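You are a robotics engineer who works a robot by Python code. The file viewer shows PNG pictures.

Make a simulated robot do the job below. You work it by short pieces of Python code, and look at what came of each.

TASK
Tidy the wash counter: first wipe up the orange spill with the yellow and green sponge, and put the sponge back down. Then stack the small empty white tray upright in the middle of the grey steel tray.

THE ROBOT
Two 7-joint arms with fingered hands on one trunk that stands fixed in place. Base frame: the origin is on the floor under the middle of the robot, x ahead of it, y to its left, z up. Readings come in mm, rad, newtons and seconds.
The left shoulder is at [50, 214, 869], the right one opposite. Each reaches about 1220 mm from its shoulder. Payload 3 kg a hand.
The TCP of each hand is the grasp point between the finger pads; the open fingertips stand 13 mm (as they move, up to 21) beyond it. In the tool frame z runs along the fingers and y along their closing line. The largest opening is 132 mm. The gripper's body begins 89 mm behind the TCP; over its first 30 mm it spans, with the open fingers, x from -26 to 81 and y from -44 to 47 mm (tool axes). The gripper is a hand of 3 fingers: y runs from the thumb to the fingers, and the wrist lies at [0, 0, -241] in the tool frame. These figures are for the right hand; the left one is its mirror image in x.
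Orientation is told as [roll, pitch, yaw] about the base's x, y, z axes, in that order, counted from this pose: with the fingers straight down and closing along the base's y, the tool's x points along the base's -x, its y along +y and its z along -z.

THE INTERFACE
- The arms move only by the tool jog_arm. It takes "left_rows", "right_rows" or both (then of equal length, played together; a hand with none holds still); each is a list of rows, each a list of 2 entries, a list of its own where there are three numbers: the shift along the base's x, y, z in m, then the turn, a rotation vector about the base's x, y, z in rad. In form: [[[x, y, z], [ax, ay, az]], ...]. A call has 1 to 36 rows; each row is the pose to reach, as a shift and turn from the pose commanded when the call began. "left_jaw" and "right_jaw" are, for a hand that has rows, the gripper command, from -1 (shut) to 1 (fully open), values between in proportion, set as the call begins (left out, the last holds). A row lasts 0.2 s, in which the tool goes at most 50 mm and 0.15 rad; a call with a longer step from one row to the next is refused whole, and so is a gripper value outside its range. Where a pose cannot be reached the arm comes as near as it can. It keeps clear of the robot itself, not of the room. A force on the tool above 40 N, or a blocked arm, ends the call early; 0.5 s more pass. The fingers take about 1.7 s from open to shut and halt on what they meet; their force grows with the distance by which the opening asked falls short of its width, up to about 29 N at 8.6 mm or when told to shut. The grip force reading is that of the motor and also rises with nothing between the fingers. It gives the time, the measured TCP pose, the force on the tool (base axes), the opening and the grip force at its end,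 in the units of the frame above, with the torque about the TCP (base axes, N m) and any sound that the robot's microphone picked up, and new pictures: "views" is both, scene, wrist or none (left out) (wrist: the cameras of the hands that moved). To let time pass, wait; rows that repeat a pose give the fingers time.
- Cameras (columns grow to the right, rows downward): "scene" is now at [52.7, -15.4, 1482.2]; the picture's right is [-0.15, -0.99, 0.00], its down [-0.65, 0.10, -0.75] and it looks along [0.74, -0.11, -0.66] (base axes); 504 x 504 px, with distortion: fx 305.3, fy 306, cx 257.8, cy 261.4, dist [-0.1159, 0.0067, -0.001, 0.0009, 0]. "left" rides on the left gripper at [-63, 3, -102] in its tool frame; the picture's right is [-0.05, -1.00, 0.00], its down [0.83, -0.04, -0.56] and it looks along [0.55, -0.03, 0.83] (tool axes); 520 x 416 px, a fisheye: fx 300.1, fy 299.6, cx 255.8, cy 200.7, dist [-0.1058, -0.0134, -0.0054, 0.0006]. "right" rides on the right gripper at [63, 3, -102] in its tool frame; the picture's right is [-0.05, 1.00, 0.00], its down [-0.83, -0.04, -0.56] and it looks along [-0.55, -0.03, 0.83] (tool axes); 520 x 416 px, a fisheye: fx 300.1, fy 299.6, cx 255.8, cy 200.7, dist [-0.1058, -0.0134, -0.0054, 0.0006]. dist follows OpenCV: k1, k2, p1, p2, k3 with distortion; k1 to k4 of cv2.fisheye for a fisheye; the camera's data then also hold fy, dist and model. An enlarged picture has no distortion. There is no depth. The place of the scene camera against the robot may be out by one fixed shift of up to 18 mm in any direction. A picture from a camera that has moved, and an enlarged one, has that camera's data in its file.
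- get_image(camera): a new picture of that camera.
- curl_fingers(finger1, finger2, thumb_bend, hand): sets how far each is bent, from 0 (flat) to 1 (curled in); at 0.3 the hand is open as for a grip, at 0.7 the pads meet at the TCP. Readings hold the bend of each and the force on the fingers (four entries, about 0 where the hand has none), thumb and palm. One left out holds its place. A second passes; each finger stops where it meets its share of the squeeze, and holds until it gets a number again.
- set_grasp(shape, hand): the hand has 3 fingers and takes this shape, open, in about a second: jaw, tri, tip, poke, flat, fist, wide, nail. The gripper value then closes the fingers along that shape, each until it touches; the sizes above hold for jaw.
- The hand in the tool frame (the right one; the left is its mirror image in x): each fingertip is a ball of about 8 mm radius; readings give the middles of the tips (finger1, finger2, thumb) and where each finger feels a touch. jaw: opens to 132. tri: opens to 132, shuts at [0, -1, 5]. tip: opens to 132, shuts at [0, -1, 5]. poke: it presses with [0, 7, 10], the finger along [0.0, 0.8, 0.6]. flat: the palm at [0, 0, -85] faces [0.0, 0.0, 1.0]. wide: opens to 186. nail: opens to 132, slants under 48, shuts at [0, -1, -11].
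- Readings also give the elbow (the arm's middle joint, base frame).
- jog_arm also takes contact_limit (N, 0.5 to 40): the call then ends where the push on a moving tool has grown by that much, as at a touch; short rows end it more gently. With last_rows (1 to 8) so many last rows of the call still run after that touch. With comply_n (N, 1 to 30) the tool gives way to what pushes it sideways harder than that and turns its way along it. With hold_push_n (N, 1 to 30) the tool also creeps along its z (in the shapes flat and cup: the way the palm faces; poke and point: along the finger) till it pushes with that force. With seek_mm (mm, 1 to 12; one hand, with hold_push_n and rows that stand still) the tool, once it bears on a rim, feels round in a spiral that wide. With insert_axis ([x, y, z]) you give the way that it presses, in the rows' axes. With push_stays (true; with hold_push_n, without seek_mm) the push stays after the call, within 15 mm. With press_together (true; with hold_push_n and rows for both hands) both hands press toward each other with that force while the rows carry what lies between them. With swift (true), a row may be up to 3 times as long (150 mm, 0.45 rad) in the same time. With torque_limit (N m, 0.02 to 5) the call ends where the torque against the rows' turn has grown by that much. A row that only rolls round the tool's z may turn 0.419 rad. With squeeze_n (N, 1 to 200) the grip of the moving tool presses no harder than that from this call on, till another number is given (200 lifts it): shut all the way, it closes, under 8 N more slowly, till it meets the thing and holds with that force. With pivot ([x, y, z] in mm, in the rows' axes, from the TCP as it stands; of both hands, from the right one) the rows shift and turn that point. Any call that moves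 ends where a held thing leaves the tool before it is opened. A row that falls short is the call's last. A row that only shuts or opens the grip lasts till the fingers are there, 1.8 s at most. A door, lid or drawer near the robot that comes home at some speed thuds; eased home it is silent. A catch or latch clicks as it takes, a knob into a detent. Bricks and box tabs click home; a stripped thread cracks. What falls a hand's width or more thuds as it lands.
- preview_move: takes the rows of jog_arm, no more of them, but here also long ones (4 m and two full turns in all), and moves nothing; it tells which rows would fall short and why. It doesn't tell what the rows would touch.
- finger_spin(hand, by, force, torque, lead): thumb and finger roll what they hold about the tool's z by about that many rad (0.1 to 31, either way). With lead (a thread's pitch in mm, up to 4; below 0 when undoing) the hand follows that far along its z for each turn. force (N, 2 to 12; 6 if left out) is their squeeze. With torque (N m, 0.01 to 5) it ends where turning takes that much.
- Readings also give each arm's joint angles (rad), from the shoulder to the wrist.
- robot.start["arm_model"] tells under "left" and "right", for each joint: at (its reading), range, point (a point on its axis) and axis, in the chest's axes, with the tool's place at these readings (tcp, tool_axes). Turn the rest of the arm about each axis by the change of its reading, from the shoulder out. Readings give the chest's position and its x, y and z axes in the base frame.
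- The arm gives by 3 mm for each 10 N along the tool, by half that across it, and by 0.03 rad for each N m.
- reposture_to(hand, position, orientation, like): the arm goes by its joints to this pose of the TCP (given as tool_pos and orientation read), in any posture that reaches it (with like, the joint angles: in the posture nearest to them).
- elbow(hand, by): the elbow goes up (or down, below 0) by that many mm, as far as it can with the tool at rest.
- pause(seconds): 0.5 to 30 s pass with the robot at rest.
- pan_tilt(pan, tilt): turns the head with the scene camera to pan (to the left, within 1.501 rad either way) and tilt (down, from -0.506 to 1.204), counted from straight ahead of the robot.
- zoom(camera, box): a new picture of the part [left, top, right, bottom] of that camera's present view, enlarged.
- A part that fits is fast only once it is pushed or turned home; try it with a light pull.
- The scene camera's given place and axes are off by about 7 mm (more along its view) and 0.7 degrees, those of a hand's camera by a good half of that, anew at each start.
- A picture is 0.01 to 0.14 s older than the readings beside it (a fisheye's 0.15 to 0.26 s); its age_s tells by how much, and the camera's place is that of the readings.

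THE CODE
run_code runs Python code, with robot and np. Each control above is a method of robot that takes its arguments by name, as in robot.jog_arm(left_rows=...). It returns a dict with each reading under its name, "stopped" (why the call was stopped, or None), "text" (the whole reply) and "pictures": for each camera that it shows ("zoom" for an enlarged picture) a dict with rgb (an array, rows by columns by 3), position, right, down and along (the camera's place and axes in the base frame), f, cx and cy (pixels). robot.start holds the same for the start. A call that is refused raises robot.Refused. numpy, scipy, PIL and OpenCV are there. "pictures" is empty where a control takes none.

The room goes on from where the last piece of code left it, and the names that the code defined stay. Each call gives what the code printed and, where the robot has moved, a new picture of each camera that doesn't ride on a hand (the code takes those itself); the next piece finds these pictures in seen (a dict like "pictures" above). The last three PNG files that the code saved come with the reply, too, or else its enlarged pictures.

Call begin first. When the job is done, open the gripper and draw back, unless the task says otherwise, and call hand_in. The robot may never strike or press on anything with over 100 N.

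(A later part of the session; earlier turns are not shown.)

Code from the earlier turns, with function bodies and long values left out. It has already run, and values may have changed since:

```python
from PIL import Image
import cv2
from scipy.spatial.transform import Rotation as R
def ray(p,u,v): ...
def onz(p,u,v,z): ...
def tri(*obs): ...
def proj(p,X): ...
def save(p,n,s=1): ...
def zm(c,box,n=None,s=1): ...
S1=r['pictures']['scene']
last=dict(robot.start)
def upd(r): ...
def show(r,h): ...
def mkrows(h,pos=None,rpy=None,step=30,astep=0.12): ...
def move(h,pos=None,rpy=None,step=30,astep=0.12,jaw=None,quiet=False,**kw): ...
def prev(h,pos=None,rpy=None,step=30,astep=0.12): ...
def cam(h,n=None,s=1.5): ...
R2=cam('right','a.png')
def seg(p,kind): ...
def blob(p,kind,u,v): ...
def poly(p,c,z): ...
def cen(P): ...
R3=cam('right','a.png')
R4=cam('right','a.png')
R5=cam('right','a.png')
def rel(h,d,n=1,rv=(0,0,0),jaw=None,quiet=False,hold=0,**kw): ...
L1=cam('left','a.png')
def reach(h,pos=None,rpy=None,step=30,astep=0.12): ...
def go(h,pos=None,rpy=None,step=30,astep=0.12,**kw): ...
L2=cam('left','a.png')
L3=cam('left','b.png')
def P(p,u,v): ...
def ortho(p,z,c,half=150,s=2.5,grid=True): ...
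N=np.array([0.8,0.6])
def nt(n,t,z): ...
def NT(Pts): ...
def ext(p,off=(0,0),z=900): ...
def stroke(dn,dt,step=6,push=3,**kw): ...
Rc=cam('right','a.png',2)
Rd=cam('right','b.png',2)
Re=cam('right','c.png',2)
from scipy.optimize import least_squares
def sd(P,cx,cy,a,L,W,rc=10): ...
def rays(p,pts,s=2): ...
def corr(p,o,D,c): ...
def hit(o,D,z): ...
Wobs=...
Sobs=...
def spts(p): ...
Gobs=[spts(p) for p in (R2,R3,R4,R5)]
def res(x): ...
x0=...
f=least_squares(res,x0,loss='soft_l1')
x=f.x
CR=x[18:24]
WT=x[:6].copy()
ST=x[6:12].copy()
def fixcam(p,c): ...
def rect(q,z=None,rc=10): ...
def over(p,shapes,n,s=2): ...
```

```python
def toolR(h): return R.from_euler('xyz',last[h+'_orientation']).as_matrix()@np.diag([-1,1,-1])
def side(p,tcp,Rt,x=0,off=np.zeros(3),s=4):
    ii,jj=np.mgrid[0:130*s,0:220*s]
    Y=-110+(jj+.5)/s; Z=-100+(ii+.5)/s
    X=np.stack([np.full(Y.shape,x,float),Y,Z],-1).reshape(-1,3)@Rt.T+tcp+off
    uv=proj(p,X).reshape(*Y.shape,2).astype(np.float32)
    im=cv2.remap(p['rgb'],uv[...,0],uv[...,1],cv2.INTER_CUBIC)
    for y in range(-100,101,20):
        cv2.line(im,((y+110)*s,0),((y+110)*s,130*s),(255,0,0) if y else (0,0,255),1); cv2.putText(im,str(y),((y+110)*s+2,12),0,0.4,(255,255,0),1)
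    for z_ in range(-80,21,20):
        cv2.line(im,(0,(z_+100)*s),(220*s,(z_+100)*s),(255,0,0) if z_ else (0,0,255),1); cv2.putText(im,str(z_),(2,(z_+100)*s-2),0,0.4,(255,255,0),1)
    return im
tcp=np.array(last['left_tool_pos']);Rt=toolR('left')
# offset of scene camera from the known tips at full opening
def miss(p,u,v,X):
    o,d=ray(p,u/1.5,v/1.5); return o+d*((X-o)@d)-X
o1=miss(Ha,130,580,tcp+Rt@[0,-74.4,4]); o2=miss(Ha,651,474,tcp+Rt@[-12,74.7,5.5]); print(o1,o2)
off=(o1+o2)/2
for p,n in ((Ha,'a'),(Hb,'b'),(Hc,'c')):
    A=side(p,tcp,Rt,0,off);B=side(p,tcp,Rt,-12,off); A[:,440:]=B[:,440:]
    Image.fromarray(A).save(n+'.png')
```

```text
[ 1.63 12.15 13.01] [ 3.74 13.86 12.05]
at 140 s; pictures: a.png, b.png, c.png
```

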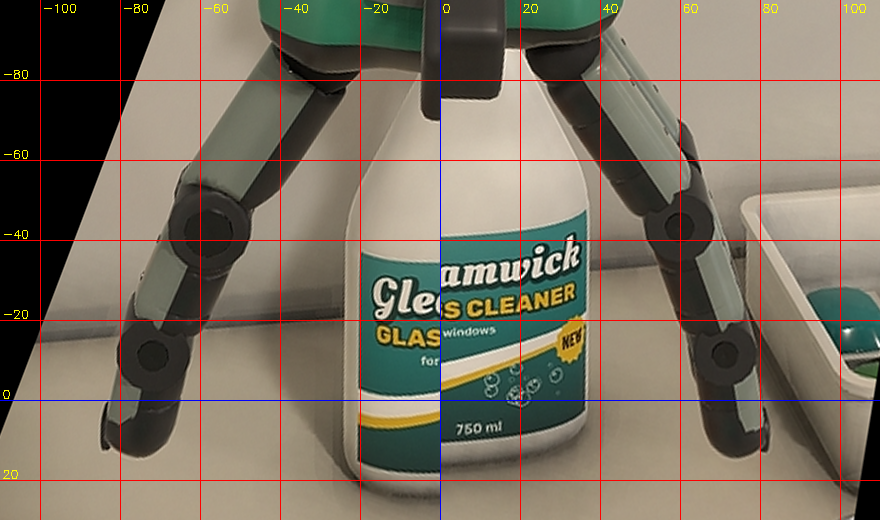

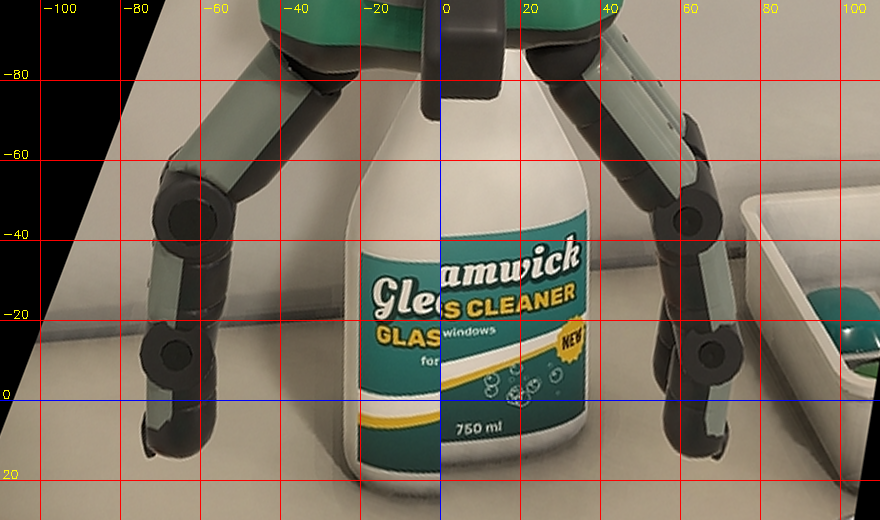

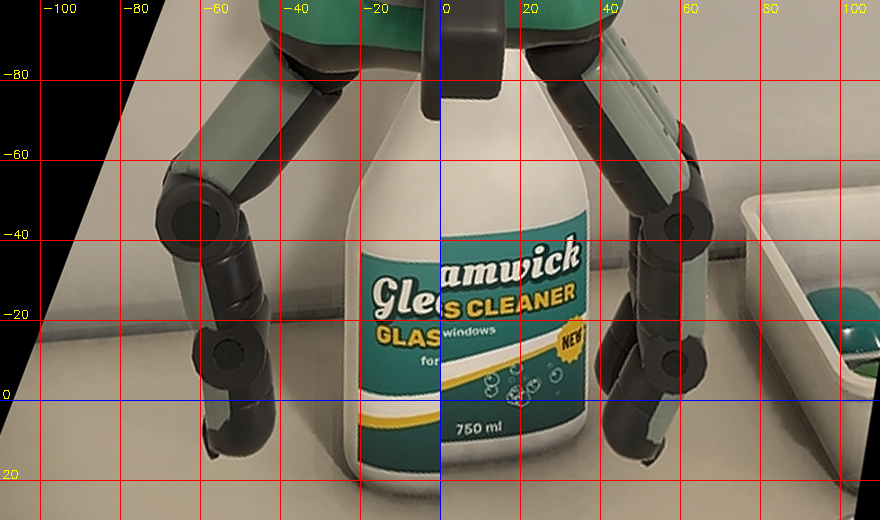

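```python
def tilted(yaw,heading,ang):
    ax=np.array([np.sin(heading),-np.cos(heading),0.])  # turns -z toward the heading
    return (R.from_rotvec(ax*ang)*R.from_euler('z',yaw)).as_euler('xyz')
o=tilted(np.radians(-170),np.radians(10),np.radians(50)); print(o, R.from_euler('xyz',o).apply([0,0,-1]))
r=go('left',[620,200,1200],o,jaw=1)
Lc=cam('left','a.png',2)
```

```text
[ 0.    0.87 -2.97] [ 0.75  0.13 -0.64]
t 142.0 stopped None | {'tool_pos': [620.1, 200.5, 1200.8], 'orientation': [0.001, 0.874, -2.967], 'ft_force': [-0.5, 1.2, -0.4], 'torque': [-0.04, 0.0, -0.05], 'opening': 131.4, 'grasp_force': 0.0, 'finger forces': [0.1, 0.0, 0.1, 0.0, 0.1, 0.0], 'joint angles': [-0.009, -0.044, -0.182, 0.489, 0.291, 0.157, -1.473], 'elbow': [165.7, 131.2, 1458.0]}
at 142 s; pictures: scene, a.png
```

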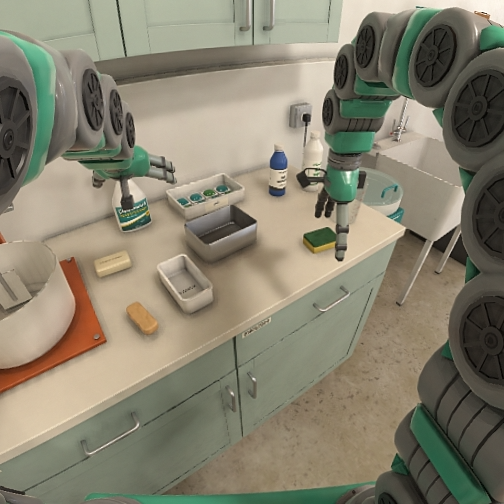

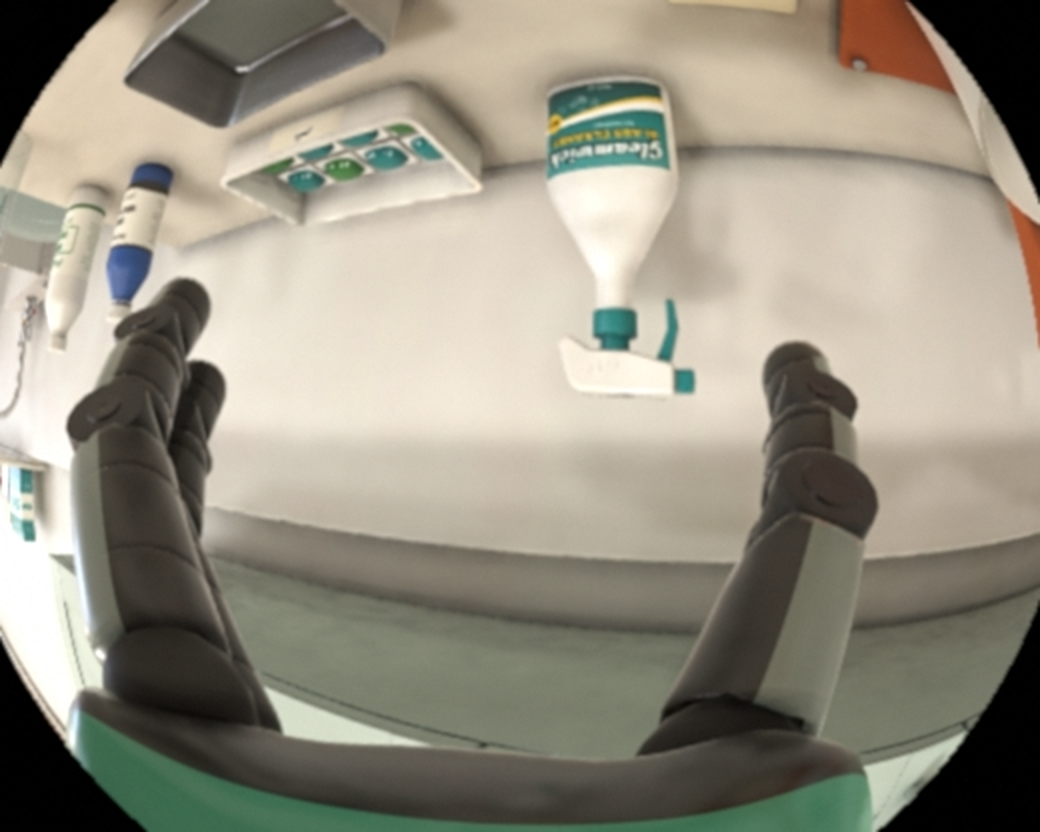

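```python
NC=np.array([0.83,0.558]);NC/=np.linalg.norm(NC)
def l2(p,u,v):
    o,d=ray(p,u,v); return np.array([o[:2]@NC,o[2]]),np.array([d[:2]@NC,d[2]])
for a in [(140,346),(240,374),(450,376)]:
    for b in [(325/1.5,375/1.5),(458/1.5,366/1.5)]:
        o1,d1=l2(Lc,*a);o2,d2=l2(S1,*b); s=np.linalg.solve(np.c_[d1,-d2],o2-o1); print(o1+s[0]*d1,end=' ')
print('steel n',ST[:2]@NC)
YG=WT[2]-np.pi/2
r=go('left',[560,170,1120],[0,0,np.radians(-120)])
r=go('left',[WT[0],WT[1],1020],[0,0,YG],jaw=0.35)
L4=cam('left','a.png',2)
```

```text
[ 822.1  1407.49] [ 816.93 1404.29] [ 832.31 1405.69] [ 826.89 1402.48] [ 831.97 1405.75] [ 826.56 1402.54] steel n 682.4954916668977
t 145.1 stopped None | {'tool_pos': [560.7, 169.3, 1121.0], 'orientation': [-0.004, 0.0, -2.095], 'ft_force': [0.2, -0.1, 0.0], 'torque': [-0.05, -0.01, 0.02], 'opening': 131.4, 'grasp_force': 0.0, 'finger forces': [0.0, 0.0, 0.0, 0.1, 0.0, 0.0], 'joint angles': [0.321, 0.084, -0.262, 0.284, 0.51, 0.567, -0.632], 'elbow': [312.9, 145.1, 1438.1]}
t 147.4 stopped None | {'tool_pos': [589.3, 134.6, 1017.5], 'orientation': [0.006, 0.0, -0.973], 'ft_force': [0.2, -0.1, 1.0], 'torque': [0.01, 0.01, -0.03], 'opening': 88.5, 'grasp_force': 0.0, 'finger forces': [0.0, 0.0, 0.1, 0.1, 0.0, 0.0], 'joint angles': [0.365, 0.098, -0.401, 0.312, 0.757, 0.501, 0.463], 'elbow': [346.8, 100.5, 1376.9]}
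at 148 s; pictures: scene, a.png
```

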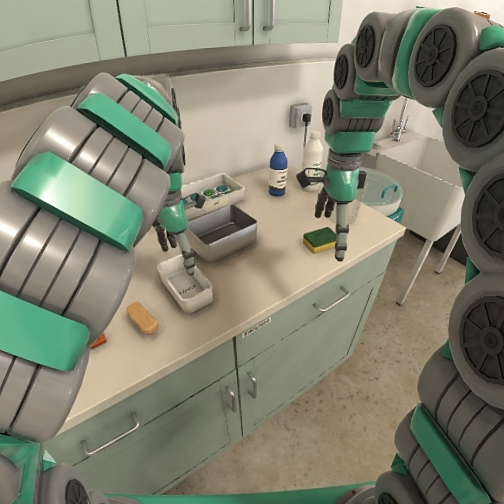

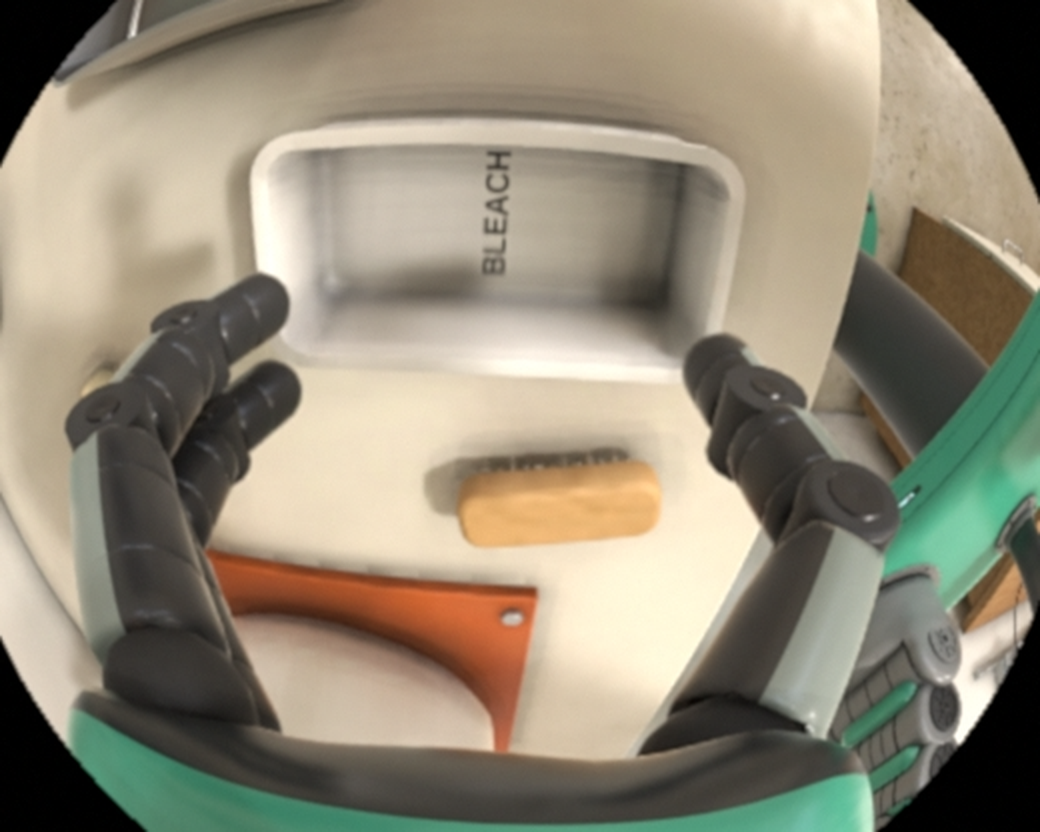

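```python
WL=[rays(L4,[(330,125),(420,118),(520,118),(620,126),(690,141),(743,215),(730,290),(252,200),(256,250),(360,368),(500,376),(640,382)]),
    rays(L2,[(279,100),(278,180),(281,250),(330,283),(370,284),(409,240),(416,170),(421,100),(330,57),(380,58)],1.5),
    rays(L1,[(290,152),(350,102),(430,108),(455,140),(440,190),(360,240),(270,255),(250,235)],1.5),
    rays(L3,[(450,178),(510,108),(600,93),(625,122),(600,198),(540,262),(460,278),(430,256)],1.5)]
SL=[rays(L3,[(180,46),(240,76),(300,115),(310,190),(270,252),(190,281),(100,216),(75,130),(100,70)],1.5),
    rays(L2,[(560,131),(620,143),(680,161),(518,70)],1.5)]
def res2(x):
    out=[res(x[:24])]; c=x[24:30]
    for obs,q in ((WL,x[0:6]),(SL,x[6:12])):
        for p,o,D in obs:
            o2,D2=corr(p,o,D,c); out.append(0.7*sd(hit(o2,D2,q[5]),*q[:5]))
    out.append(c[:3]/3);out.append(c[3:]/0.006)
    return np.concatenate(out)
f=least_squares(res2,np.r_[x,np.zeros(6)],loss='soft_l1');x2=f.x
for q in (x2[:6],x2[6:12]): print(q[:2],np.degrees(q[2]),q[3:])
print(x2[18:21],np.degrees(x2[21:24]),x2[24:27],np.degrees(x2[27:]),np.std(f.fun)); CR=x2[18:24]; CL=x2[24:30]; WT=x2[:6].copy(); ST=x2[6:12].copy()
Rt=toolR('left');tcp=np.array(last['left_tool_pos'])
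def ball(p,X,r=8):
    d=X-p['position'];d/=np.linalg.norm(d);a=np.cross(d,[0,0,1.]);a/=np.linalg.norm(a);b=np.cross(d,a)
    return np.array([X+r*(a*np.cos(t)+b*np.sin(t)) for t in np.linspace(0,2*np.pi,30)])
q=fixcam(L4,CL)
over(q,[rect(WT),rect(ST)]+[ball(q,tcp+Rt@t) for t in last['left_fingertips']],'a.png')
over(fixcam(L3,CL),[rect(WT),rect(ST)],'b.png')
```

```text
[590.41 133.25] 34.3438145782912 [156.63  84.8  949.2 ]
[789.89  47.61] 126.31013391612434 [176.99 129.42 964.4 ]
[ 0.36 -5.3  -2.31] [0.67 0.44 0.21] [ 7.51  1.91 -3.78] [-0.   -0.22 -0.1 ] 0.9177861050950333
at 148 s; pictures: a.png, b.png
```

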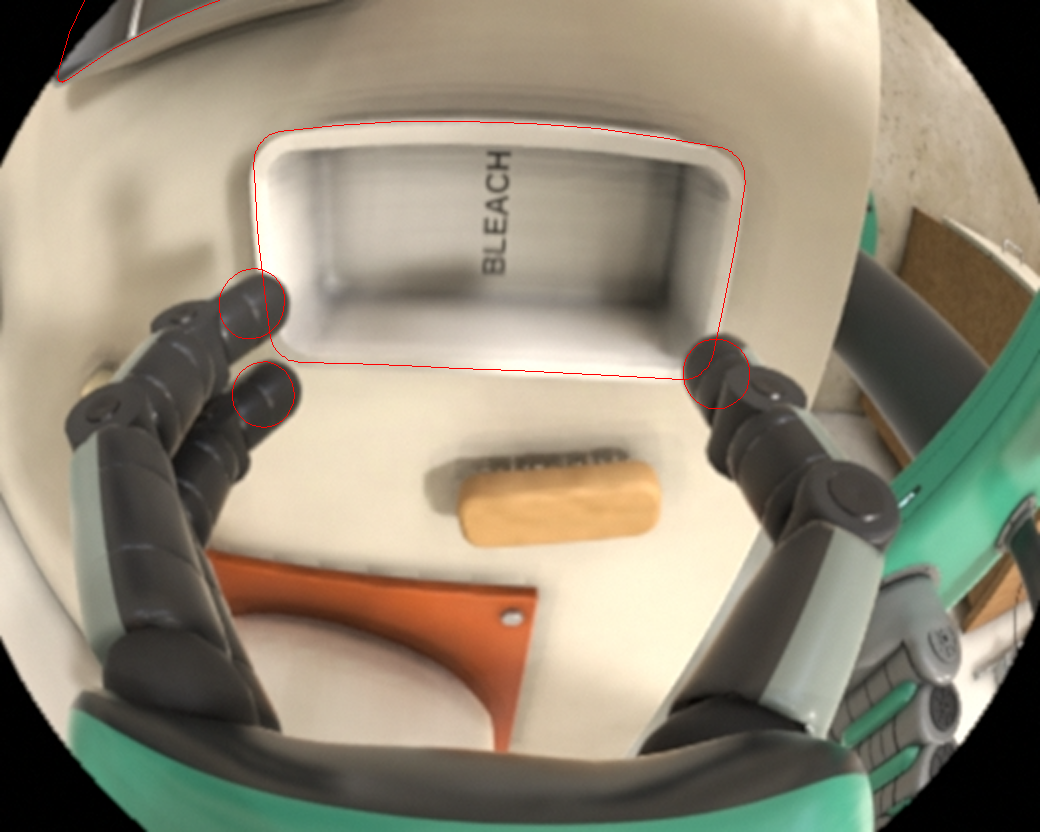

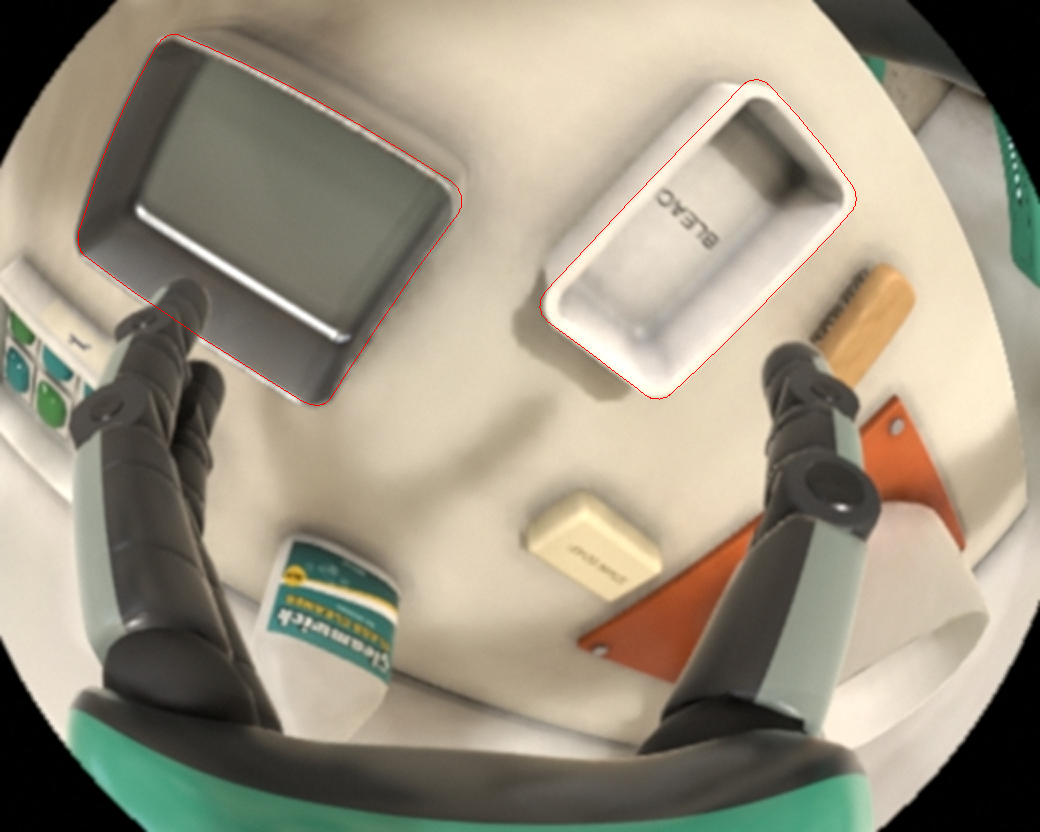

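```python
YG=WT[2]-np.pi/2
r=go('left',[WT[0],WT[1],972],[0,0,YG],jaw=0.12,step=10)
r=upd(robot.pause(seconds=0.5))
r=go('left',[WT[0],WT[1],930],[0,0,YG],step=5,contact_limit=4)
print(r['left_fingertips'])
for jw in (0.4,0.52,0.6):
    r=rel('left',[0,0,0],1,jaw=jw,hold=3,quiet=True); r=upd(robot.pause(seconds=0.6))
    print(jw,(jw+1)*66,r['left_opening'],r['left_grasp_force'],r['left_finger forces'],r['left_fingertips'],r['left_mean force'])
L5=cam('left','a.png',2)
```

```text
t 149.5 stopped None | {'tool_pos': [590.4, 132.3, 974.0], 'orientation': [0.002, -0.004, -0.972], 'ft_force': [-0.6, -0.8, 0.5], 'torque': [0.01, -0.01, 0.02], 'opening': 73.8, 'grasp_force': 0.0, 'finger forces': [0.0, 0.1, 0.1, 0.0, 0.0, 0.0], 'joint angles': [0.314, 0.11, -0.407, 0.342, 0.778, 0.459, 0.433], 'elbow': [360.5, 94.1, 1353.3]}
t 152.2 stopped None | {'tool_pos': [590.1, 133.5, 928.3], 'orientation': [-0.005, 0.004, -0.973], 'ft_force': [0.7, -0.7, -0.7], 'torque': [-0.03, -0.01, -0.02], 'opening': 73.8, 'grasp_force': 0.1, 'finger forces': [0.0, 0.0, 0.0, 0.0, 0.1, 0.1], 'joint angles': [0.272, 0.129, -0.412, 0.365, 0.792, 0.422, 0.41], 'elbow': [372.2, 93.3, 1332.5]}
[[-11.3, 45.3, 5.4], [11.6, 45.2, 5.3], [0.0, -46.0, 4.0]]
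0.4 92.39999999999999 88.3 0.0 [0.0, 0.1, 0.1, 0.0, 0.0, 0.1] [[-12.3, 53.6, 4.9], [11.9, 54.1, 4.7], [0.2, -55.8, 3.9]] [0.2, -0.15, 0.26]
0.52 100.32000000000001 99.6 0.1 [0.1, 0.1, 0.0, 0.0, 0.0, 0.0] [[-12.3, 58.1, 5.8], [12.5, 57.6, 6.0], [-0.3, -58.9, 3.2]] [0.13, 0.12, -0.29]
0.6 105.60000000000001 103.1 0.0 [5.1, 4.9, 0.0, 0.1, 9.9, 0.1] [[-11.8, 58.9, 6.4], [11.5, 59.6, 6.2], [-0.1, -59.9, 5.0]] [-0.19, -0.17, 0.38]
at 159 s; pictures: scene, a.png
```

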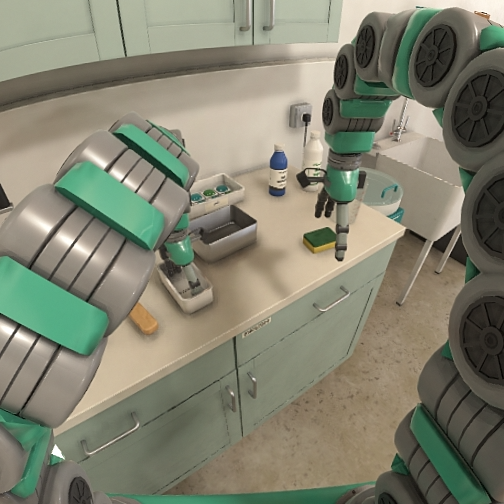

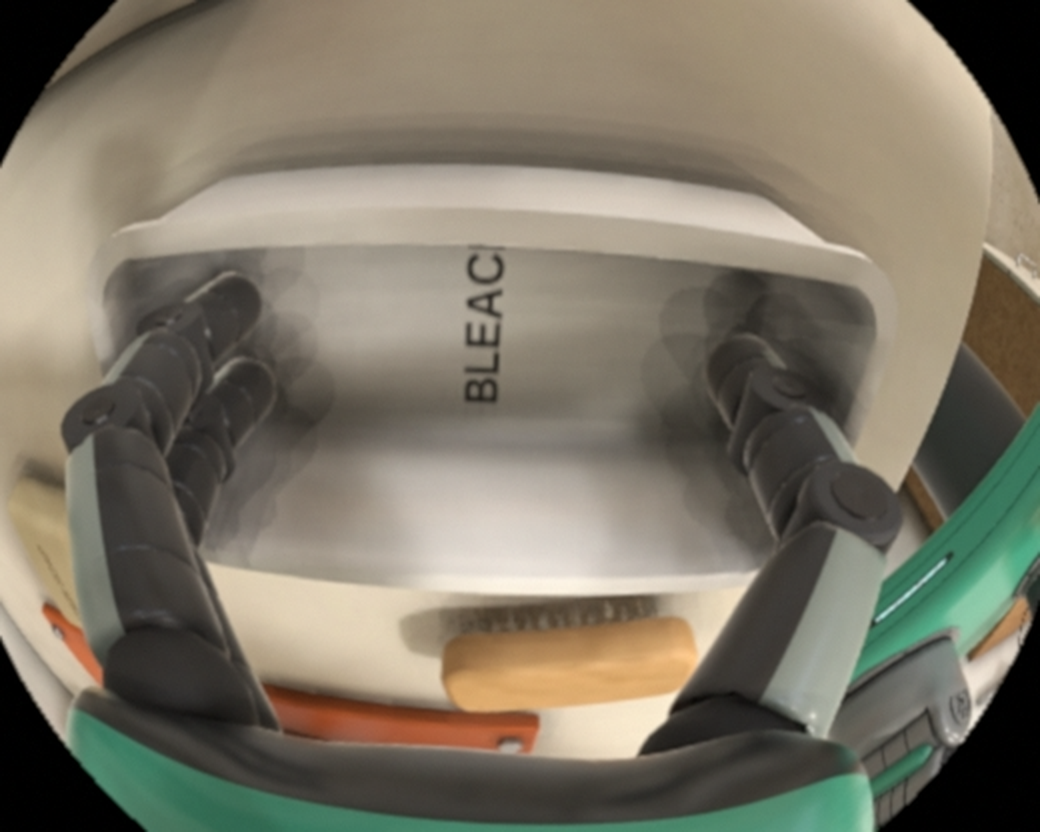

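```python
print([l for l in r['text'].split('\n') if 'touch' in l])
r=rel('left',[0,0,10],5,hold=3); print(r['left_mean force'])
r=upd(robot.pause(seconds=2)); show(r,'left'); print(r['left_mean force'],r['left_fingertips'])
L6=cam('left','a.png',2)
z=zm('scene',[145,235,230,320],'b.png',1.5)
```

```text
['left_touch: [[-11.3, 72.9, -16.1], [12.4, 73.1, -15.6], [0.3, -71.7, -18.7]]']
t 161.3 stopped None | {'tool_pos': [590.3, 132.6, 937.8], 'orientation': [-0.003, 0.002, -0.973], 'ft_force': [1.0, 0.0, 0.4], 'torque': [0.0, -0.01, 0.02], 'opening': 104.9, 'grasp_force': 0.2, 'finger forces': [10.4, 9.1, 0.0, 0.1, 19.4, 0.0], 'joint angles': [0.3, 0.122, -0.424, 0.358, 0.815, 0.435, 0.41], 'elbow': [368.9, 91.3, 1334.2]}
[0.28, -0.13, -0.33]
t 163.3 stopped None | {'tool_pos': [590.3, 132.6, 937.8], 'orientation': [-0.003, 0.002, -0.973], 'ft_force': [0.0, 1.2, 0.4], 'torque': [-0.01, -0.01, 0.03], 'opening': 103.9, 'grasp_force': 0.0, 'finger forces': [11.9, 13.1, 0.0, 0.0, 25.0, 0.1], 'joint angles': [0.3, 0.122, -0.424, 0.358, 0.815, 0.435, 0.41], 'elbow': [368.9, 91.3, 1334.2]}
[-0.09, -0.1, -0.57] [[-12.1, 58.9, 5.8], [12.7, 59.8, 5.8], [0.1, -60.8, 4.6]]
at 164 s; pictures: scene, a.png, b.png
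```

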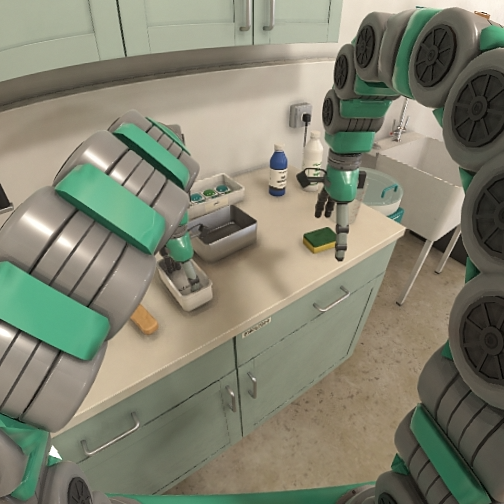

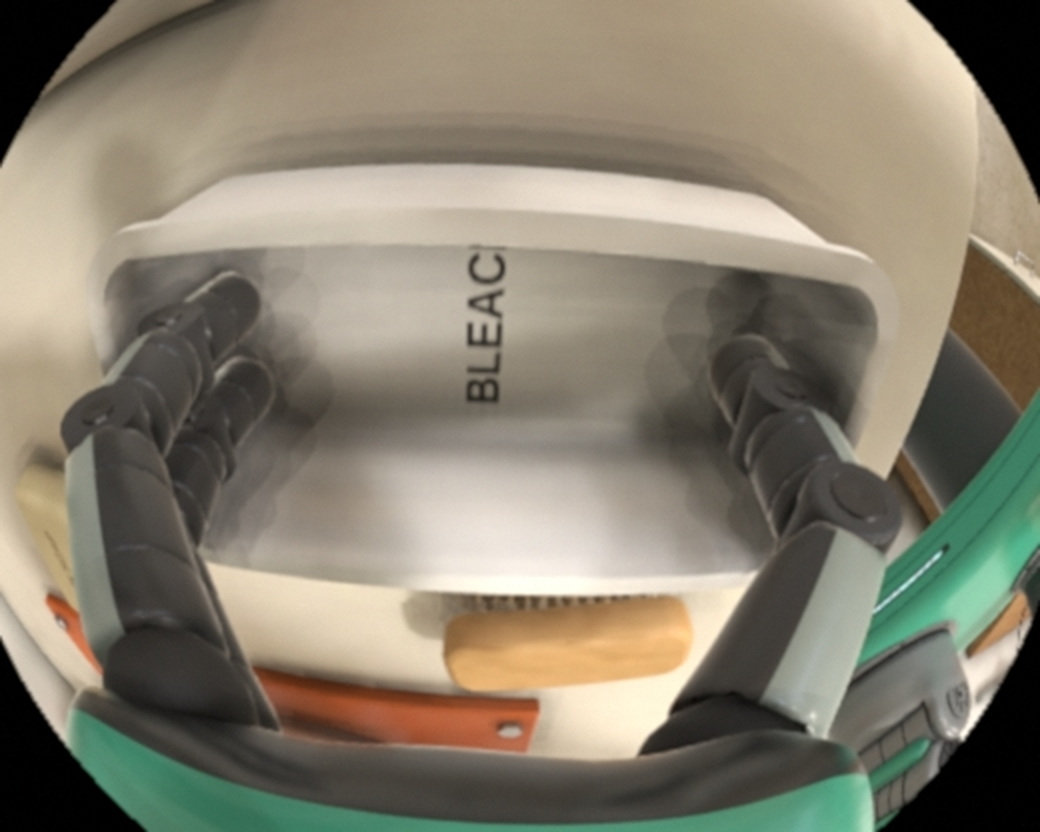

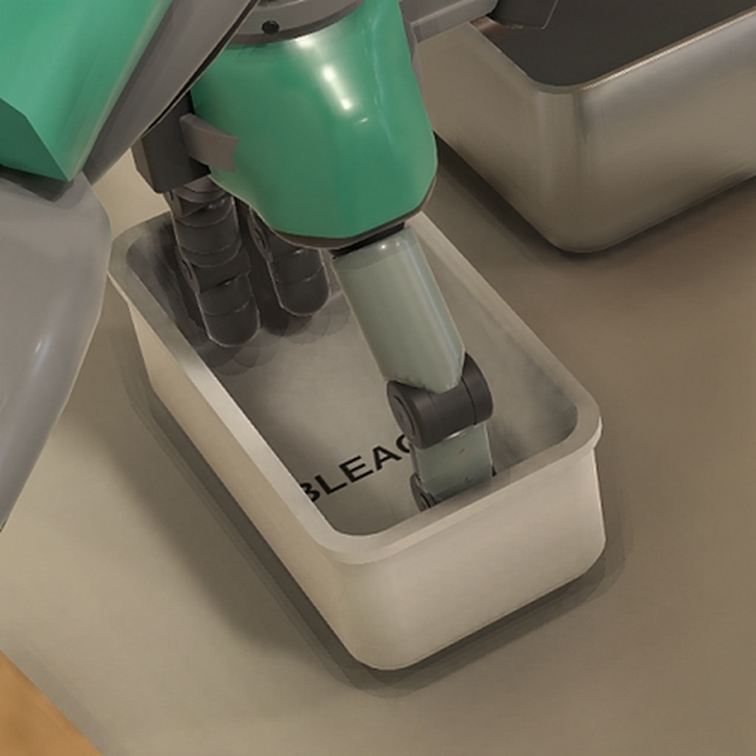

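```python
r=go('left',[WT[0],WT[1],1008],[0,0,YG],step=10)
YP=ST[2]-1.5*np.pi
r=go('left',[650,100,1008],[0,0,YP],step=10,astep=0.08)
print([l for l in r['text'].split('\n') if 'touch' in l])
L7=cam('left','a.png',2)
HD=np.arctan2(ST[1]-214,ST[0]-50)
for z,a in ((1005,0),(1005,0.04),(1005,0.08),(1005,0.12),(990,0),(975,0),(960,0)):
    rr=robot.preview_move(left_rows=mkrows('left',[ST[0],ST[1],z],tilted(YP,HD,a),step=10)); print(z,a,rr['text'].split('\n')[0][:170])
```

```text
t 165.8 stopped None | {'tool_pos': [590.3, 134.9, 1008.8], 'orientation': [-0.003, 0.002, -0.973], 'ft_force': [-0.1, -0.7, -0.6], 'torque': [0.01, 0.03, -0.04], 'opening': 104.2, 'grasp_force': 0.0, 'finger forces': [15.9, 13.5, 0.0, 0.1, 29.4, 0.0], 'joint angles': [0.361, 0.103, -0.401, 0.314, 0.756, 0.497, 0.464], 'elbow': [354.7, 102.2, 1370.1]}
t 170.4 stopped None | {'tool_pos': [649.0, 99.2, 1007.5], 'orientation': [0.002, 0.001, -2.503], 'ft_force': [0.2, 0.2, 0.0], 'torque': [0.02, 0.0, 0.0], 'opening': 104.4, 'grasp_force': 0.0, 'finger forces': [0.1, 0.3, 0.0, 0.1, 0.1, 0.1], 'joint angles': [0.344, 0.176, -0.365, 0.229, 0.614, 0.522, -0.859], 'elbow': [401.9, 117.1, 1351.7]}
[]
1005 0 left hand would fall short: row 16 (row 16: joint 6 at its end (1 is at the shoulder); short by 13.0 mm and 0.0 rad; no clear posture reaches the last pose from here; it 
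1005 0.04 every row is in reach
1005 0.08 every row is in reach
1005 0.12 every row is in reach
990 0 left hand would fall short: row 16 (row 16: joint 6 at its end (1 is at the shoulder); short by 6.0 mm and 0.0 rad; no clear posture reaches the last pose from here; it d
975 0 every row is in reach
960 0 every row is in reach
at 171 s; pictures: scene, a.png
```

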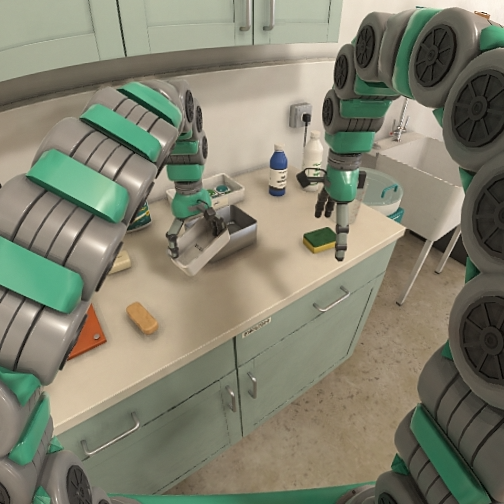

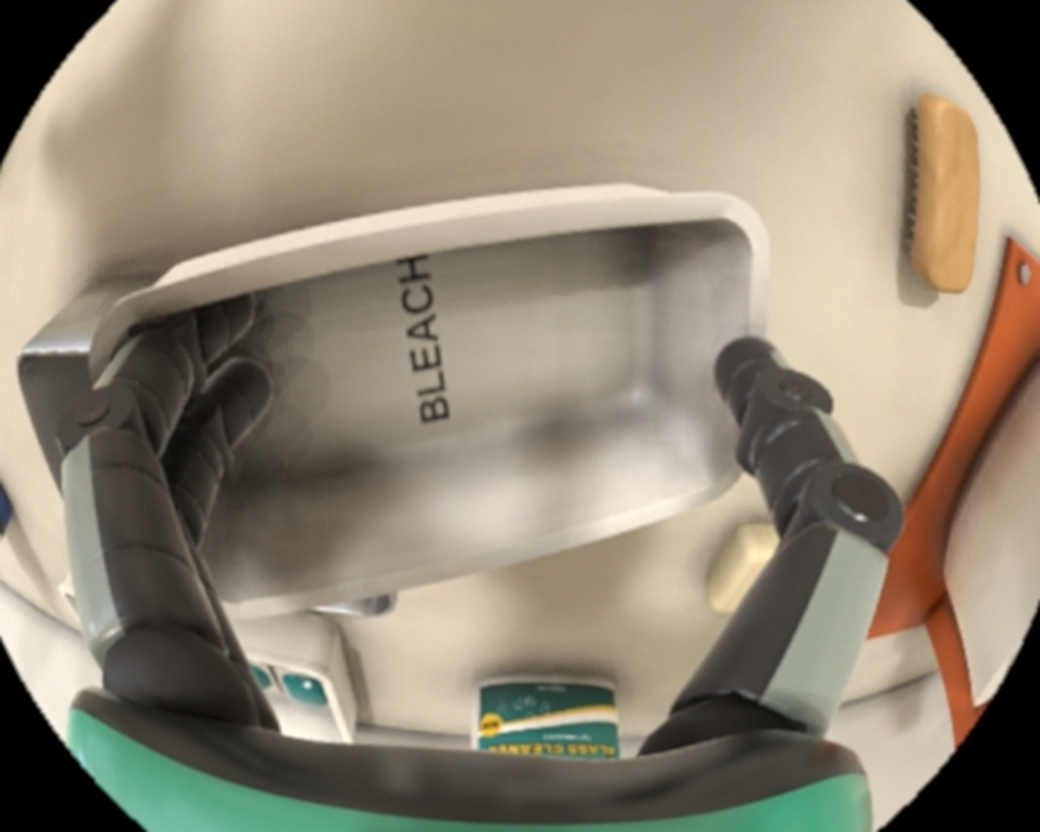

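```python
print(r['text'])
r=upd(robot.pause(seconds=1.5)); print(r['text'])
z=zm('scene',[150,185,270,305],'b.png',2)
L8=cam('left','a.png',2)
```

```text
t: 170.4
left_tool_pos: [649.0, 99.2, 1007.5]
left_orientation: [0.002, 0.001, -2.503]
left_ft_force: [0.2, 0.2, 0.0]
left_torque: [0.02, 0.0, 0.0]
left_opening: 104.4
left_grasp_force: 0.0
left_shape: jaw
left_bend: [0.38, 0.38, 0.39]
left_finger forces: [0.1, 0.3, 0.0, 0.1, 0.1, 0.1]
left_fingertips: [[-11.8, 60.9, 4.3], [12.7, 59.8, 5.8], [-0.2, -63.1, 4.1]]
left_joint angles: [0.344, 0.176, -0.365, 0.229, 0.614, 0.522, -0.859]
left_elbow: [401.9, 117.1, 1351.7]
right_tool_pos: [559.3, -200.7, 1099.8]
right_orientation: [-0.006, -0.003, -1.573]
right_ft_force: [-0.1, -0.4, 0.7]
right_torque: [-0.02, 0.0, 0.04]
right_opening: 131.3
right_grasp_force: 0.0
right_shape: jaw
right_bend: [0.3, 0.3, 0.3]
right_finger forces: [0.1, 0.0, 0.0, 0.0, 0.1, 0.1]
right_fingertips: [[12.3, 74.2, 5.3], [-12.4, 74.3, 5.2], [0.5, -74.6, 4.3]]
right_joint angles: [-0.112, 0.099, 0.059, 0.323, -0.117, 0.518, 0.082]
right_elbow: [316.2, -216.6, 1448.2]
left joints allow a turn about the tool's z of: [2.094, -3.84]
chest position: [1.7, -0.4, 953.7]
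chest axes: [[1.0, 0.0, 0.0], [0.0, 1.0, 0.0], [0.0, 0.0, 1.0]]
head pan, tilt: [-0.051, 0.723]
t: 172.9
left_tool_pos: [648.9, 99.2, 1007.5]
left_orientation: [0.002, 0.0, -2.503]
left_ft_force: [-1.3, -1.5, -0.6]
left_mean force: [-0.19, 0.12, 0.01]
left_torque: [-0.01, 0.01, 0.01]
left_opening: 104.2
left_grasp_force: 0.0
left_shape: jaw
left_bend: [0.38, 0.38, 0.38]
left_finger forces: [0.0, 0.6, 0.1, 0.0, 0.5, 0.0]
left_fingertips: [[-11.8, 60.9, 4.3], [12.3, 59.7, 5.1], [-0.2, -63.1, 4.1]]
left_touch: [-, [15.1, 72.6, -31.0], [1.6, -68.3, 13.3]]
left_joint angles: [0.342, 0.176, -0.363, 0.229, 0.614, 0.522, -0.859]
left_elbow: [405.1, 116.4, 1353.3]
right_tool_pos: [559.4, -200.7, 1099.8]
right_orientation: [-0.006, -0.003, -1.573]
right_ft_force: [-0.4, 0.3, -0.4]
right_mean force: [-0.07, 0.05, -0.11]
right_torque: [-0.01, -0.03, -0.01]
right_opening: 131.3
right_grasp_force: 0.0
right_shape: jaw
right_bend: [0.3, 0.3, 0.3]
right_finger forces: [0.1, 0.1, 0.0, 0.0, 0.1, 0.0]
right_fingertips: [[12.3, 74.2, 5.3], [-12.4, 74.3, 5.2], [0.5, -74.6, 4.3]]
right_joint angles: [-0.112, 0.099, 0.059, 0.323, -0.117, 0.518, 0.082]
right_elbow: [316.2, -216.6, 1448.2]
chest position: [1.7, -0.4, 953.7]
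chest axes: [[1.0, 0.0, 0.0], [0.0, 1.0, 0.0], [0.0, 0.0, 1.0]]
head pan, tilt: [-0.051, 0.723]
at 173 s; pictures: scene, b.png, a.png
```

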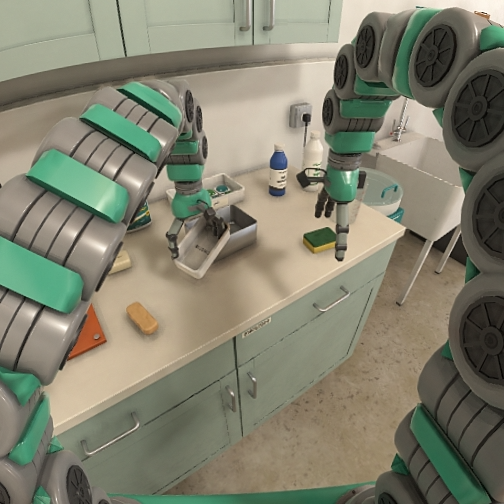

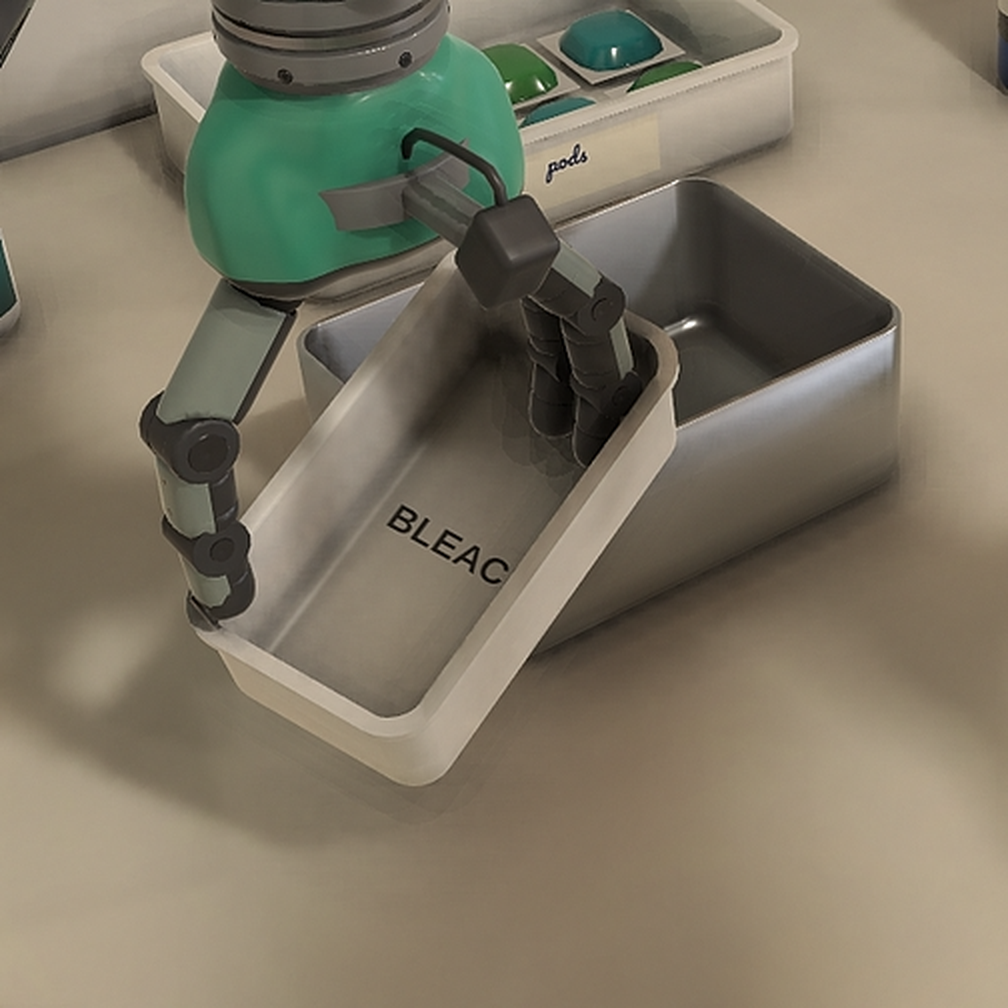

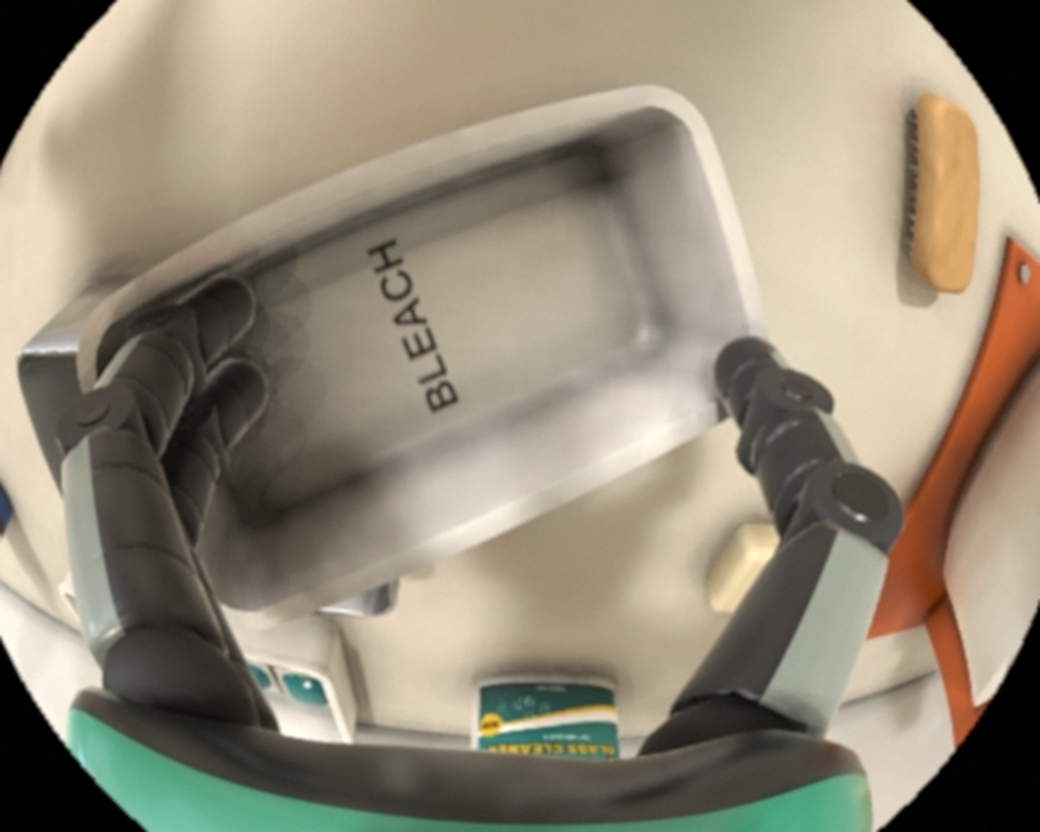

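```python
way=[(-6,0),(-16,-2),(-28,-5),(-40,-9),(-50,-15),(-57,-23),(-60,-31),(-60,-38),(-60,-43),(-60,-45)]
rows=[[[N[0]*a/1000,N[1]*a/1000,b/1000],[0,0,0]] for a,b in way]
r=upd(robot.jog_arm(left_rows=rows,views='both')); show(r,'left'); print([l for l in r['text'].split('\n') if 'touch' in l or 'sound' in l])
z=zm('scene',[140,205,260,325],'b.png',2)
L8=robot.get_image(camera='left')['pictures']['left']; save(L8,'a.png',2)
```

```text
t 175.6 stopped None | {'tool_pos': [603.2, 63.5, 966.7], 'orientation': [0.012, -0.003, -2.505], 'ft_force': [-0.6, 2.5, 8.3], 'torque': [-0.51, -0.25, -0.03], 'opening': 105.1, 'grasp_force': 0.0, 'finger forces': [8.9, 0.0, 0.0, 0.0, 0.0, 0.1], 'joint angles': [0.201, 0.14, -0.384, 0.316, 0.712, 0.459, -0.918], 'elbow': [369.9, 70.7, 1345.3]}
['left_touch: [[-12.7, 65.8, 12.9], -, -]']
at 176 s; pictures: scene, b.png, a.png
```

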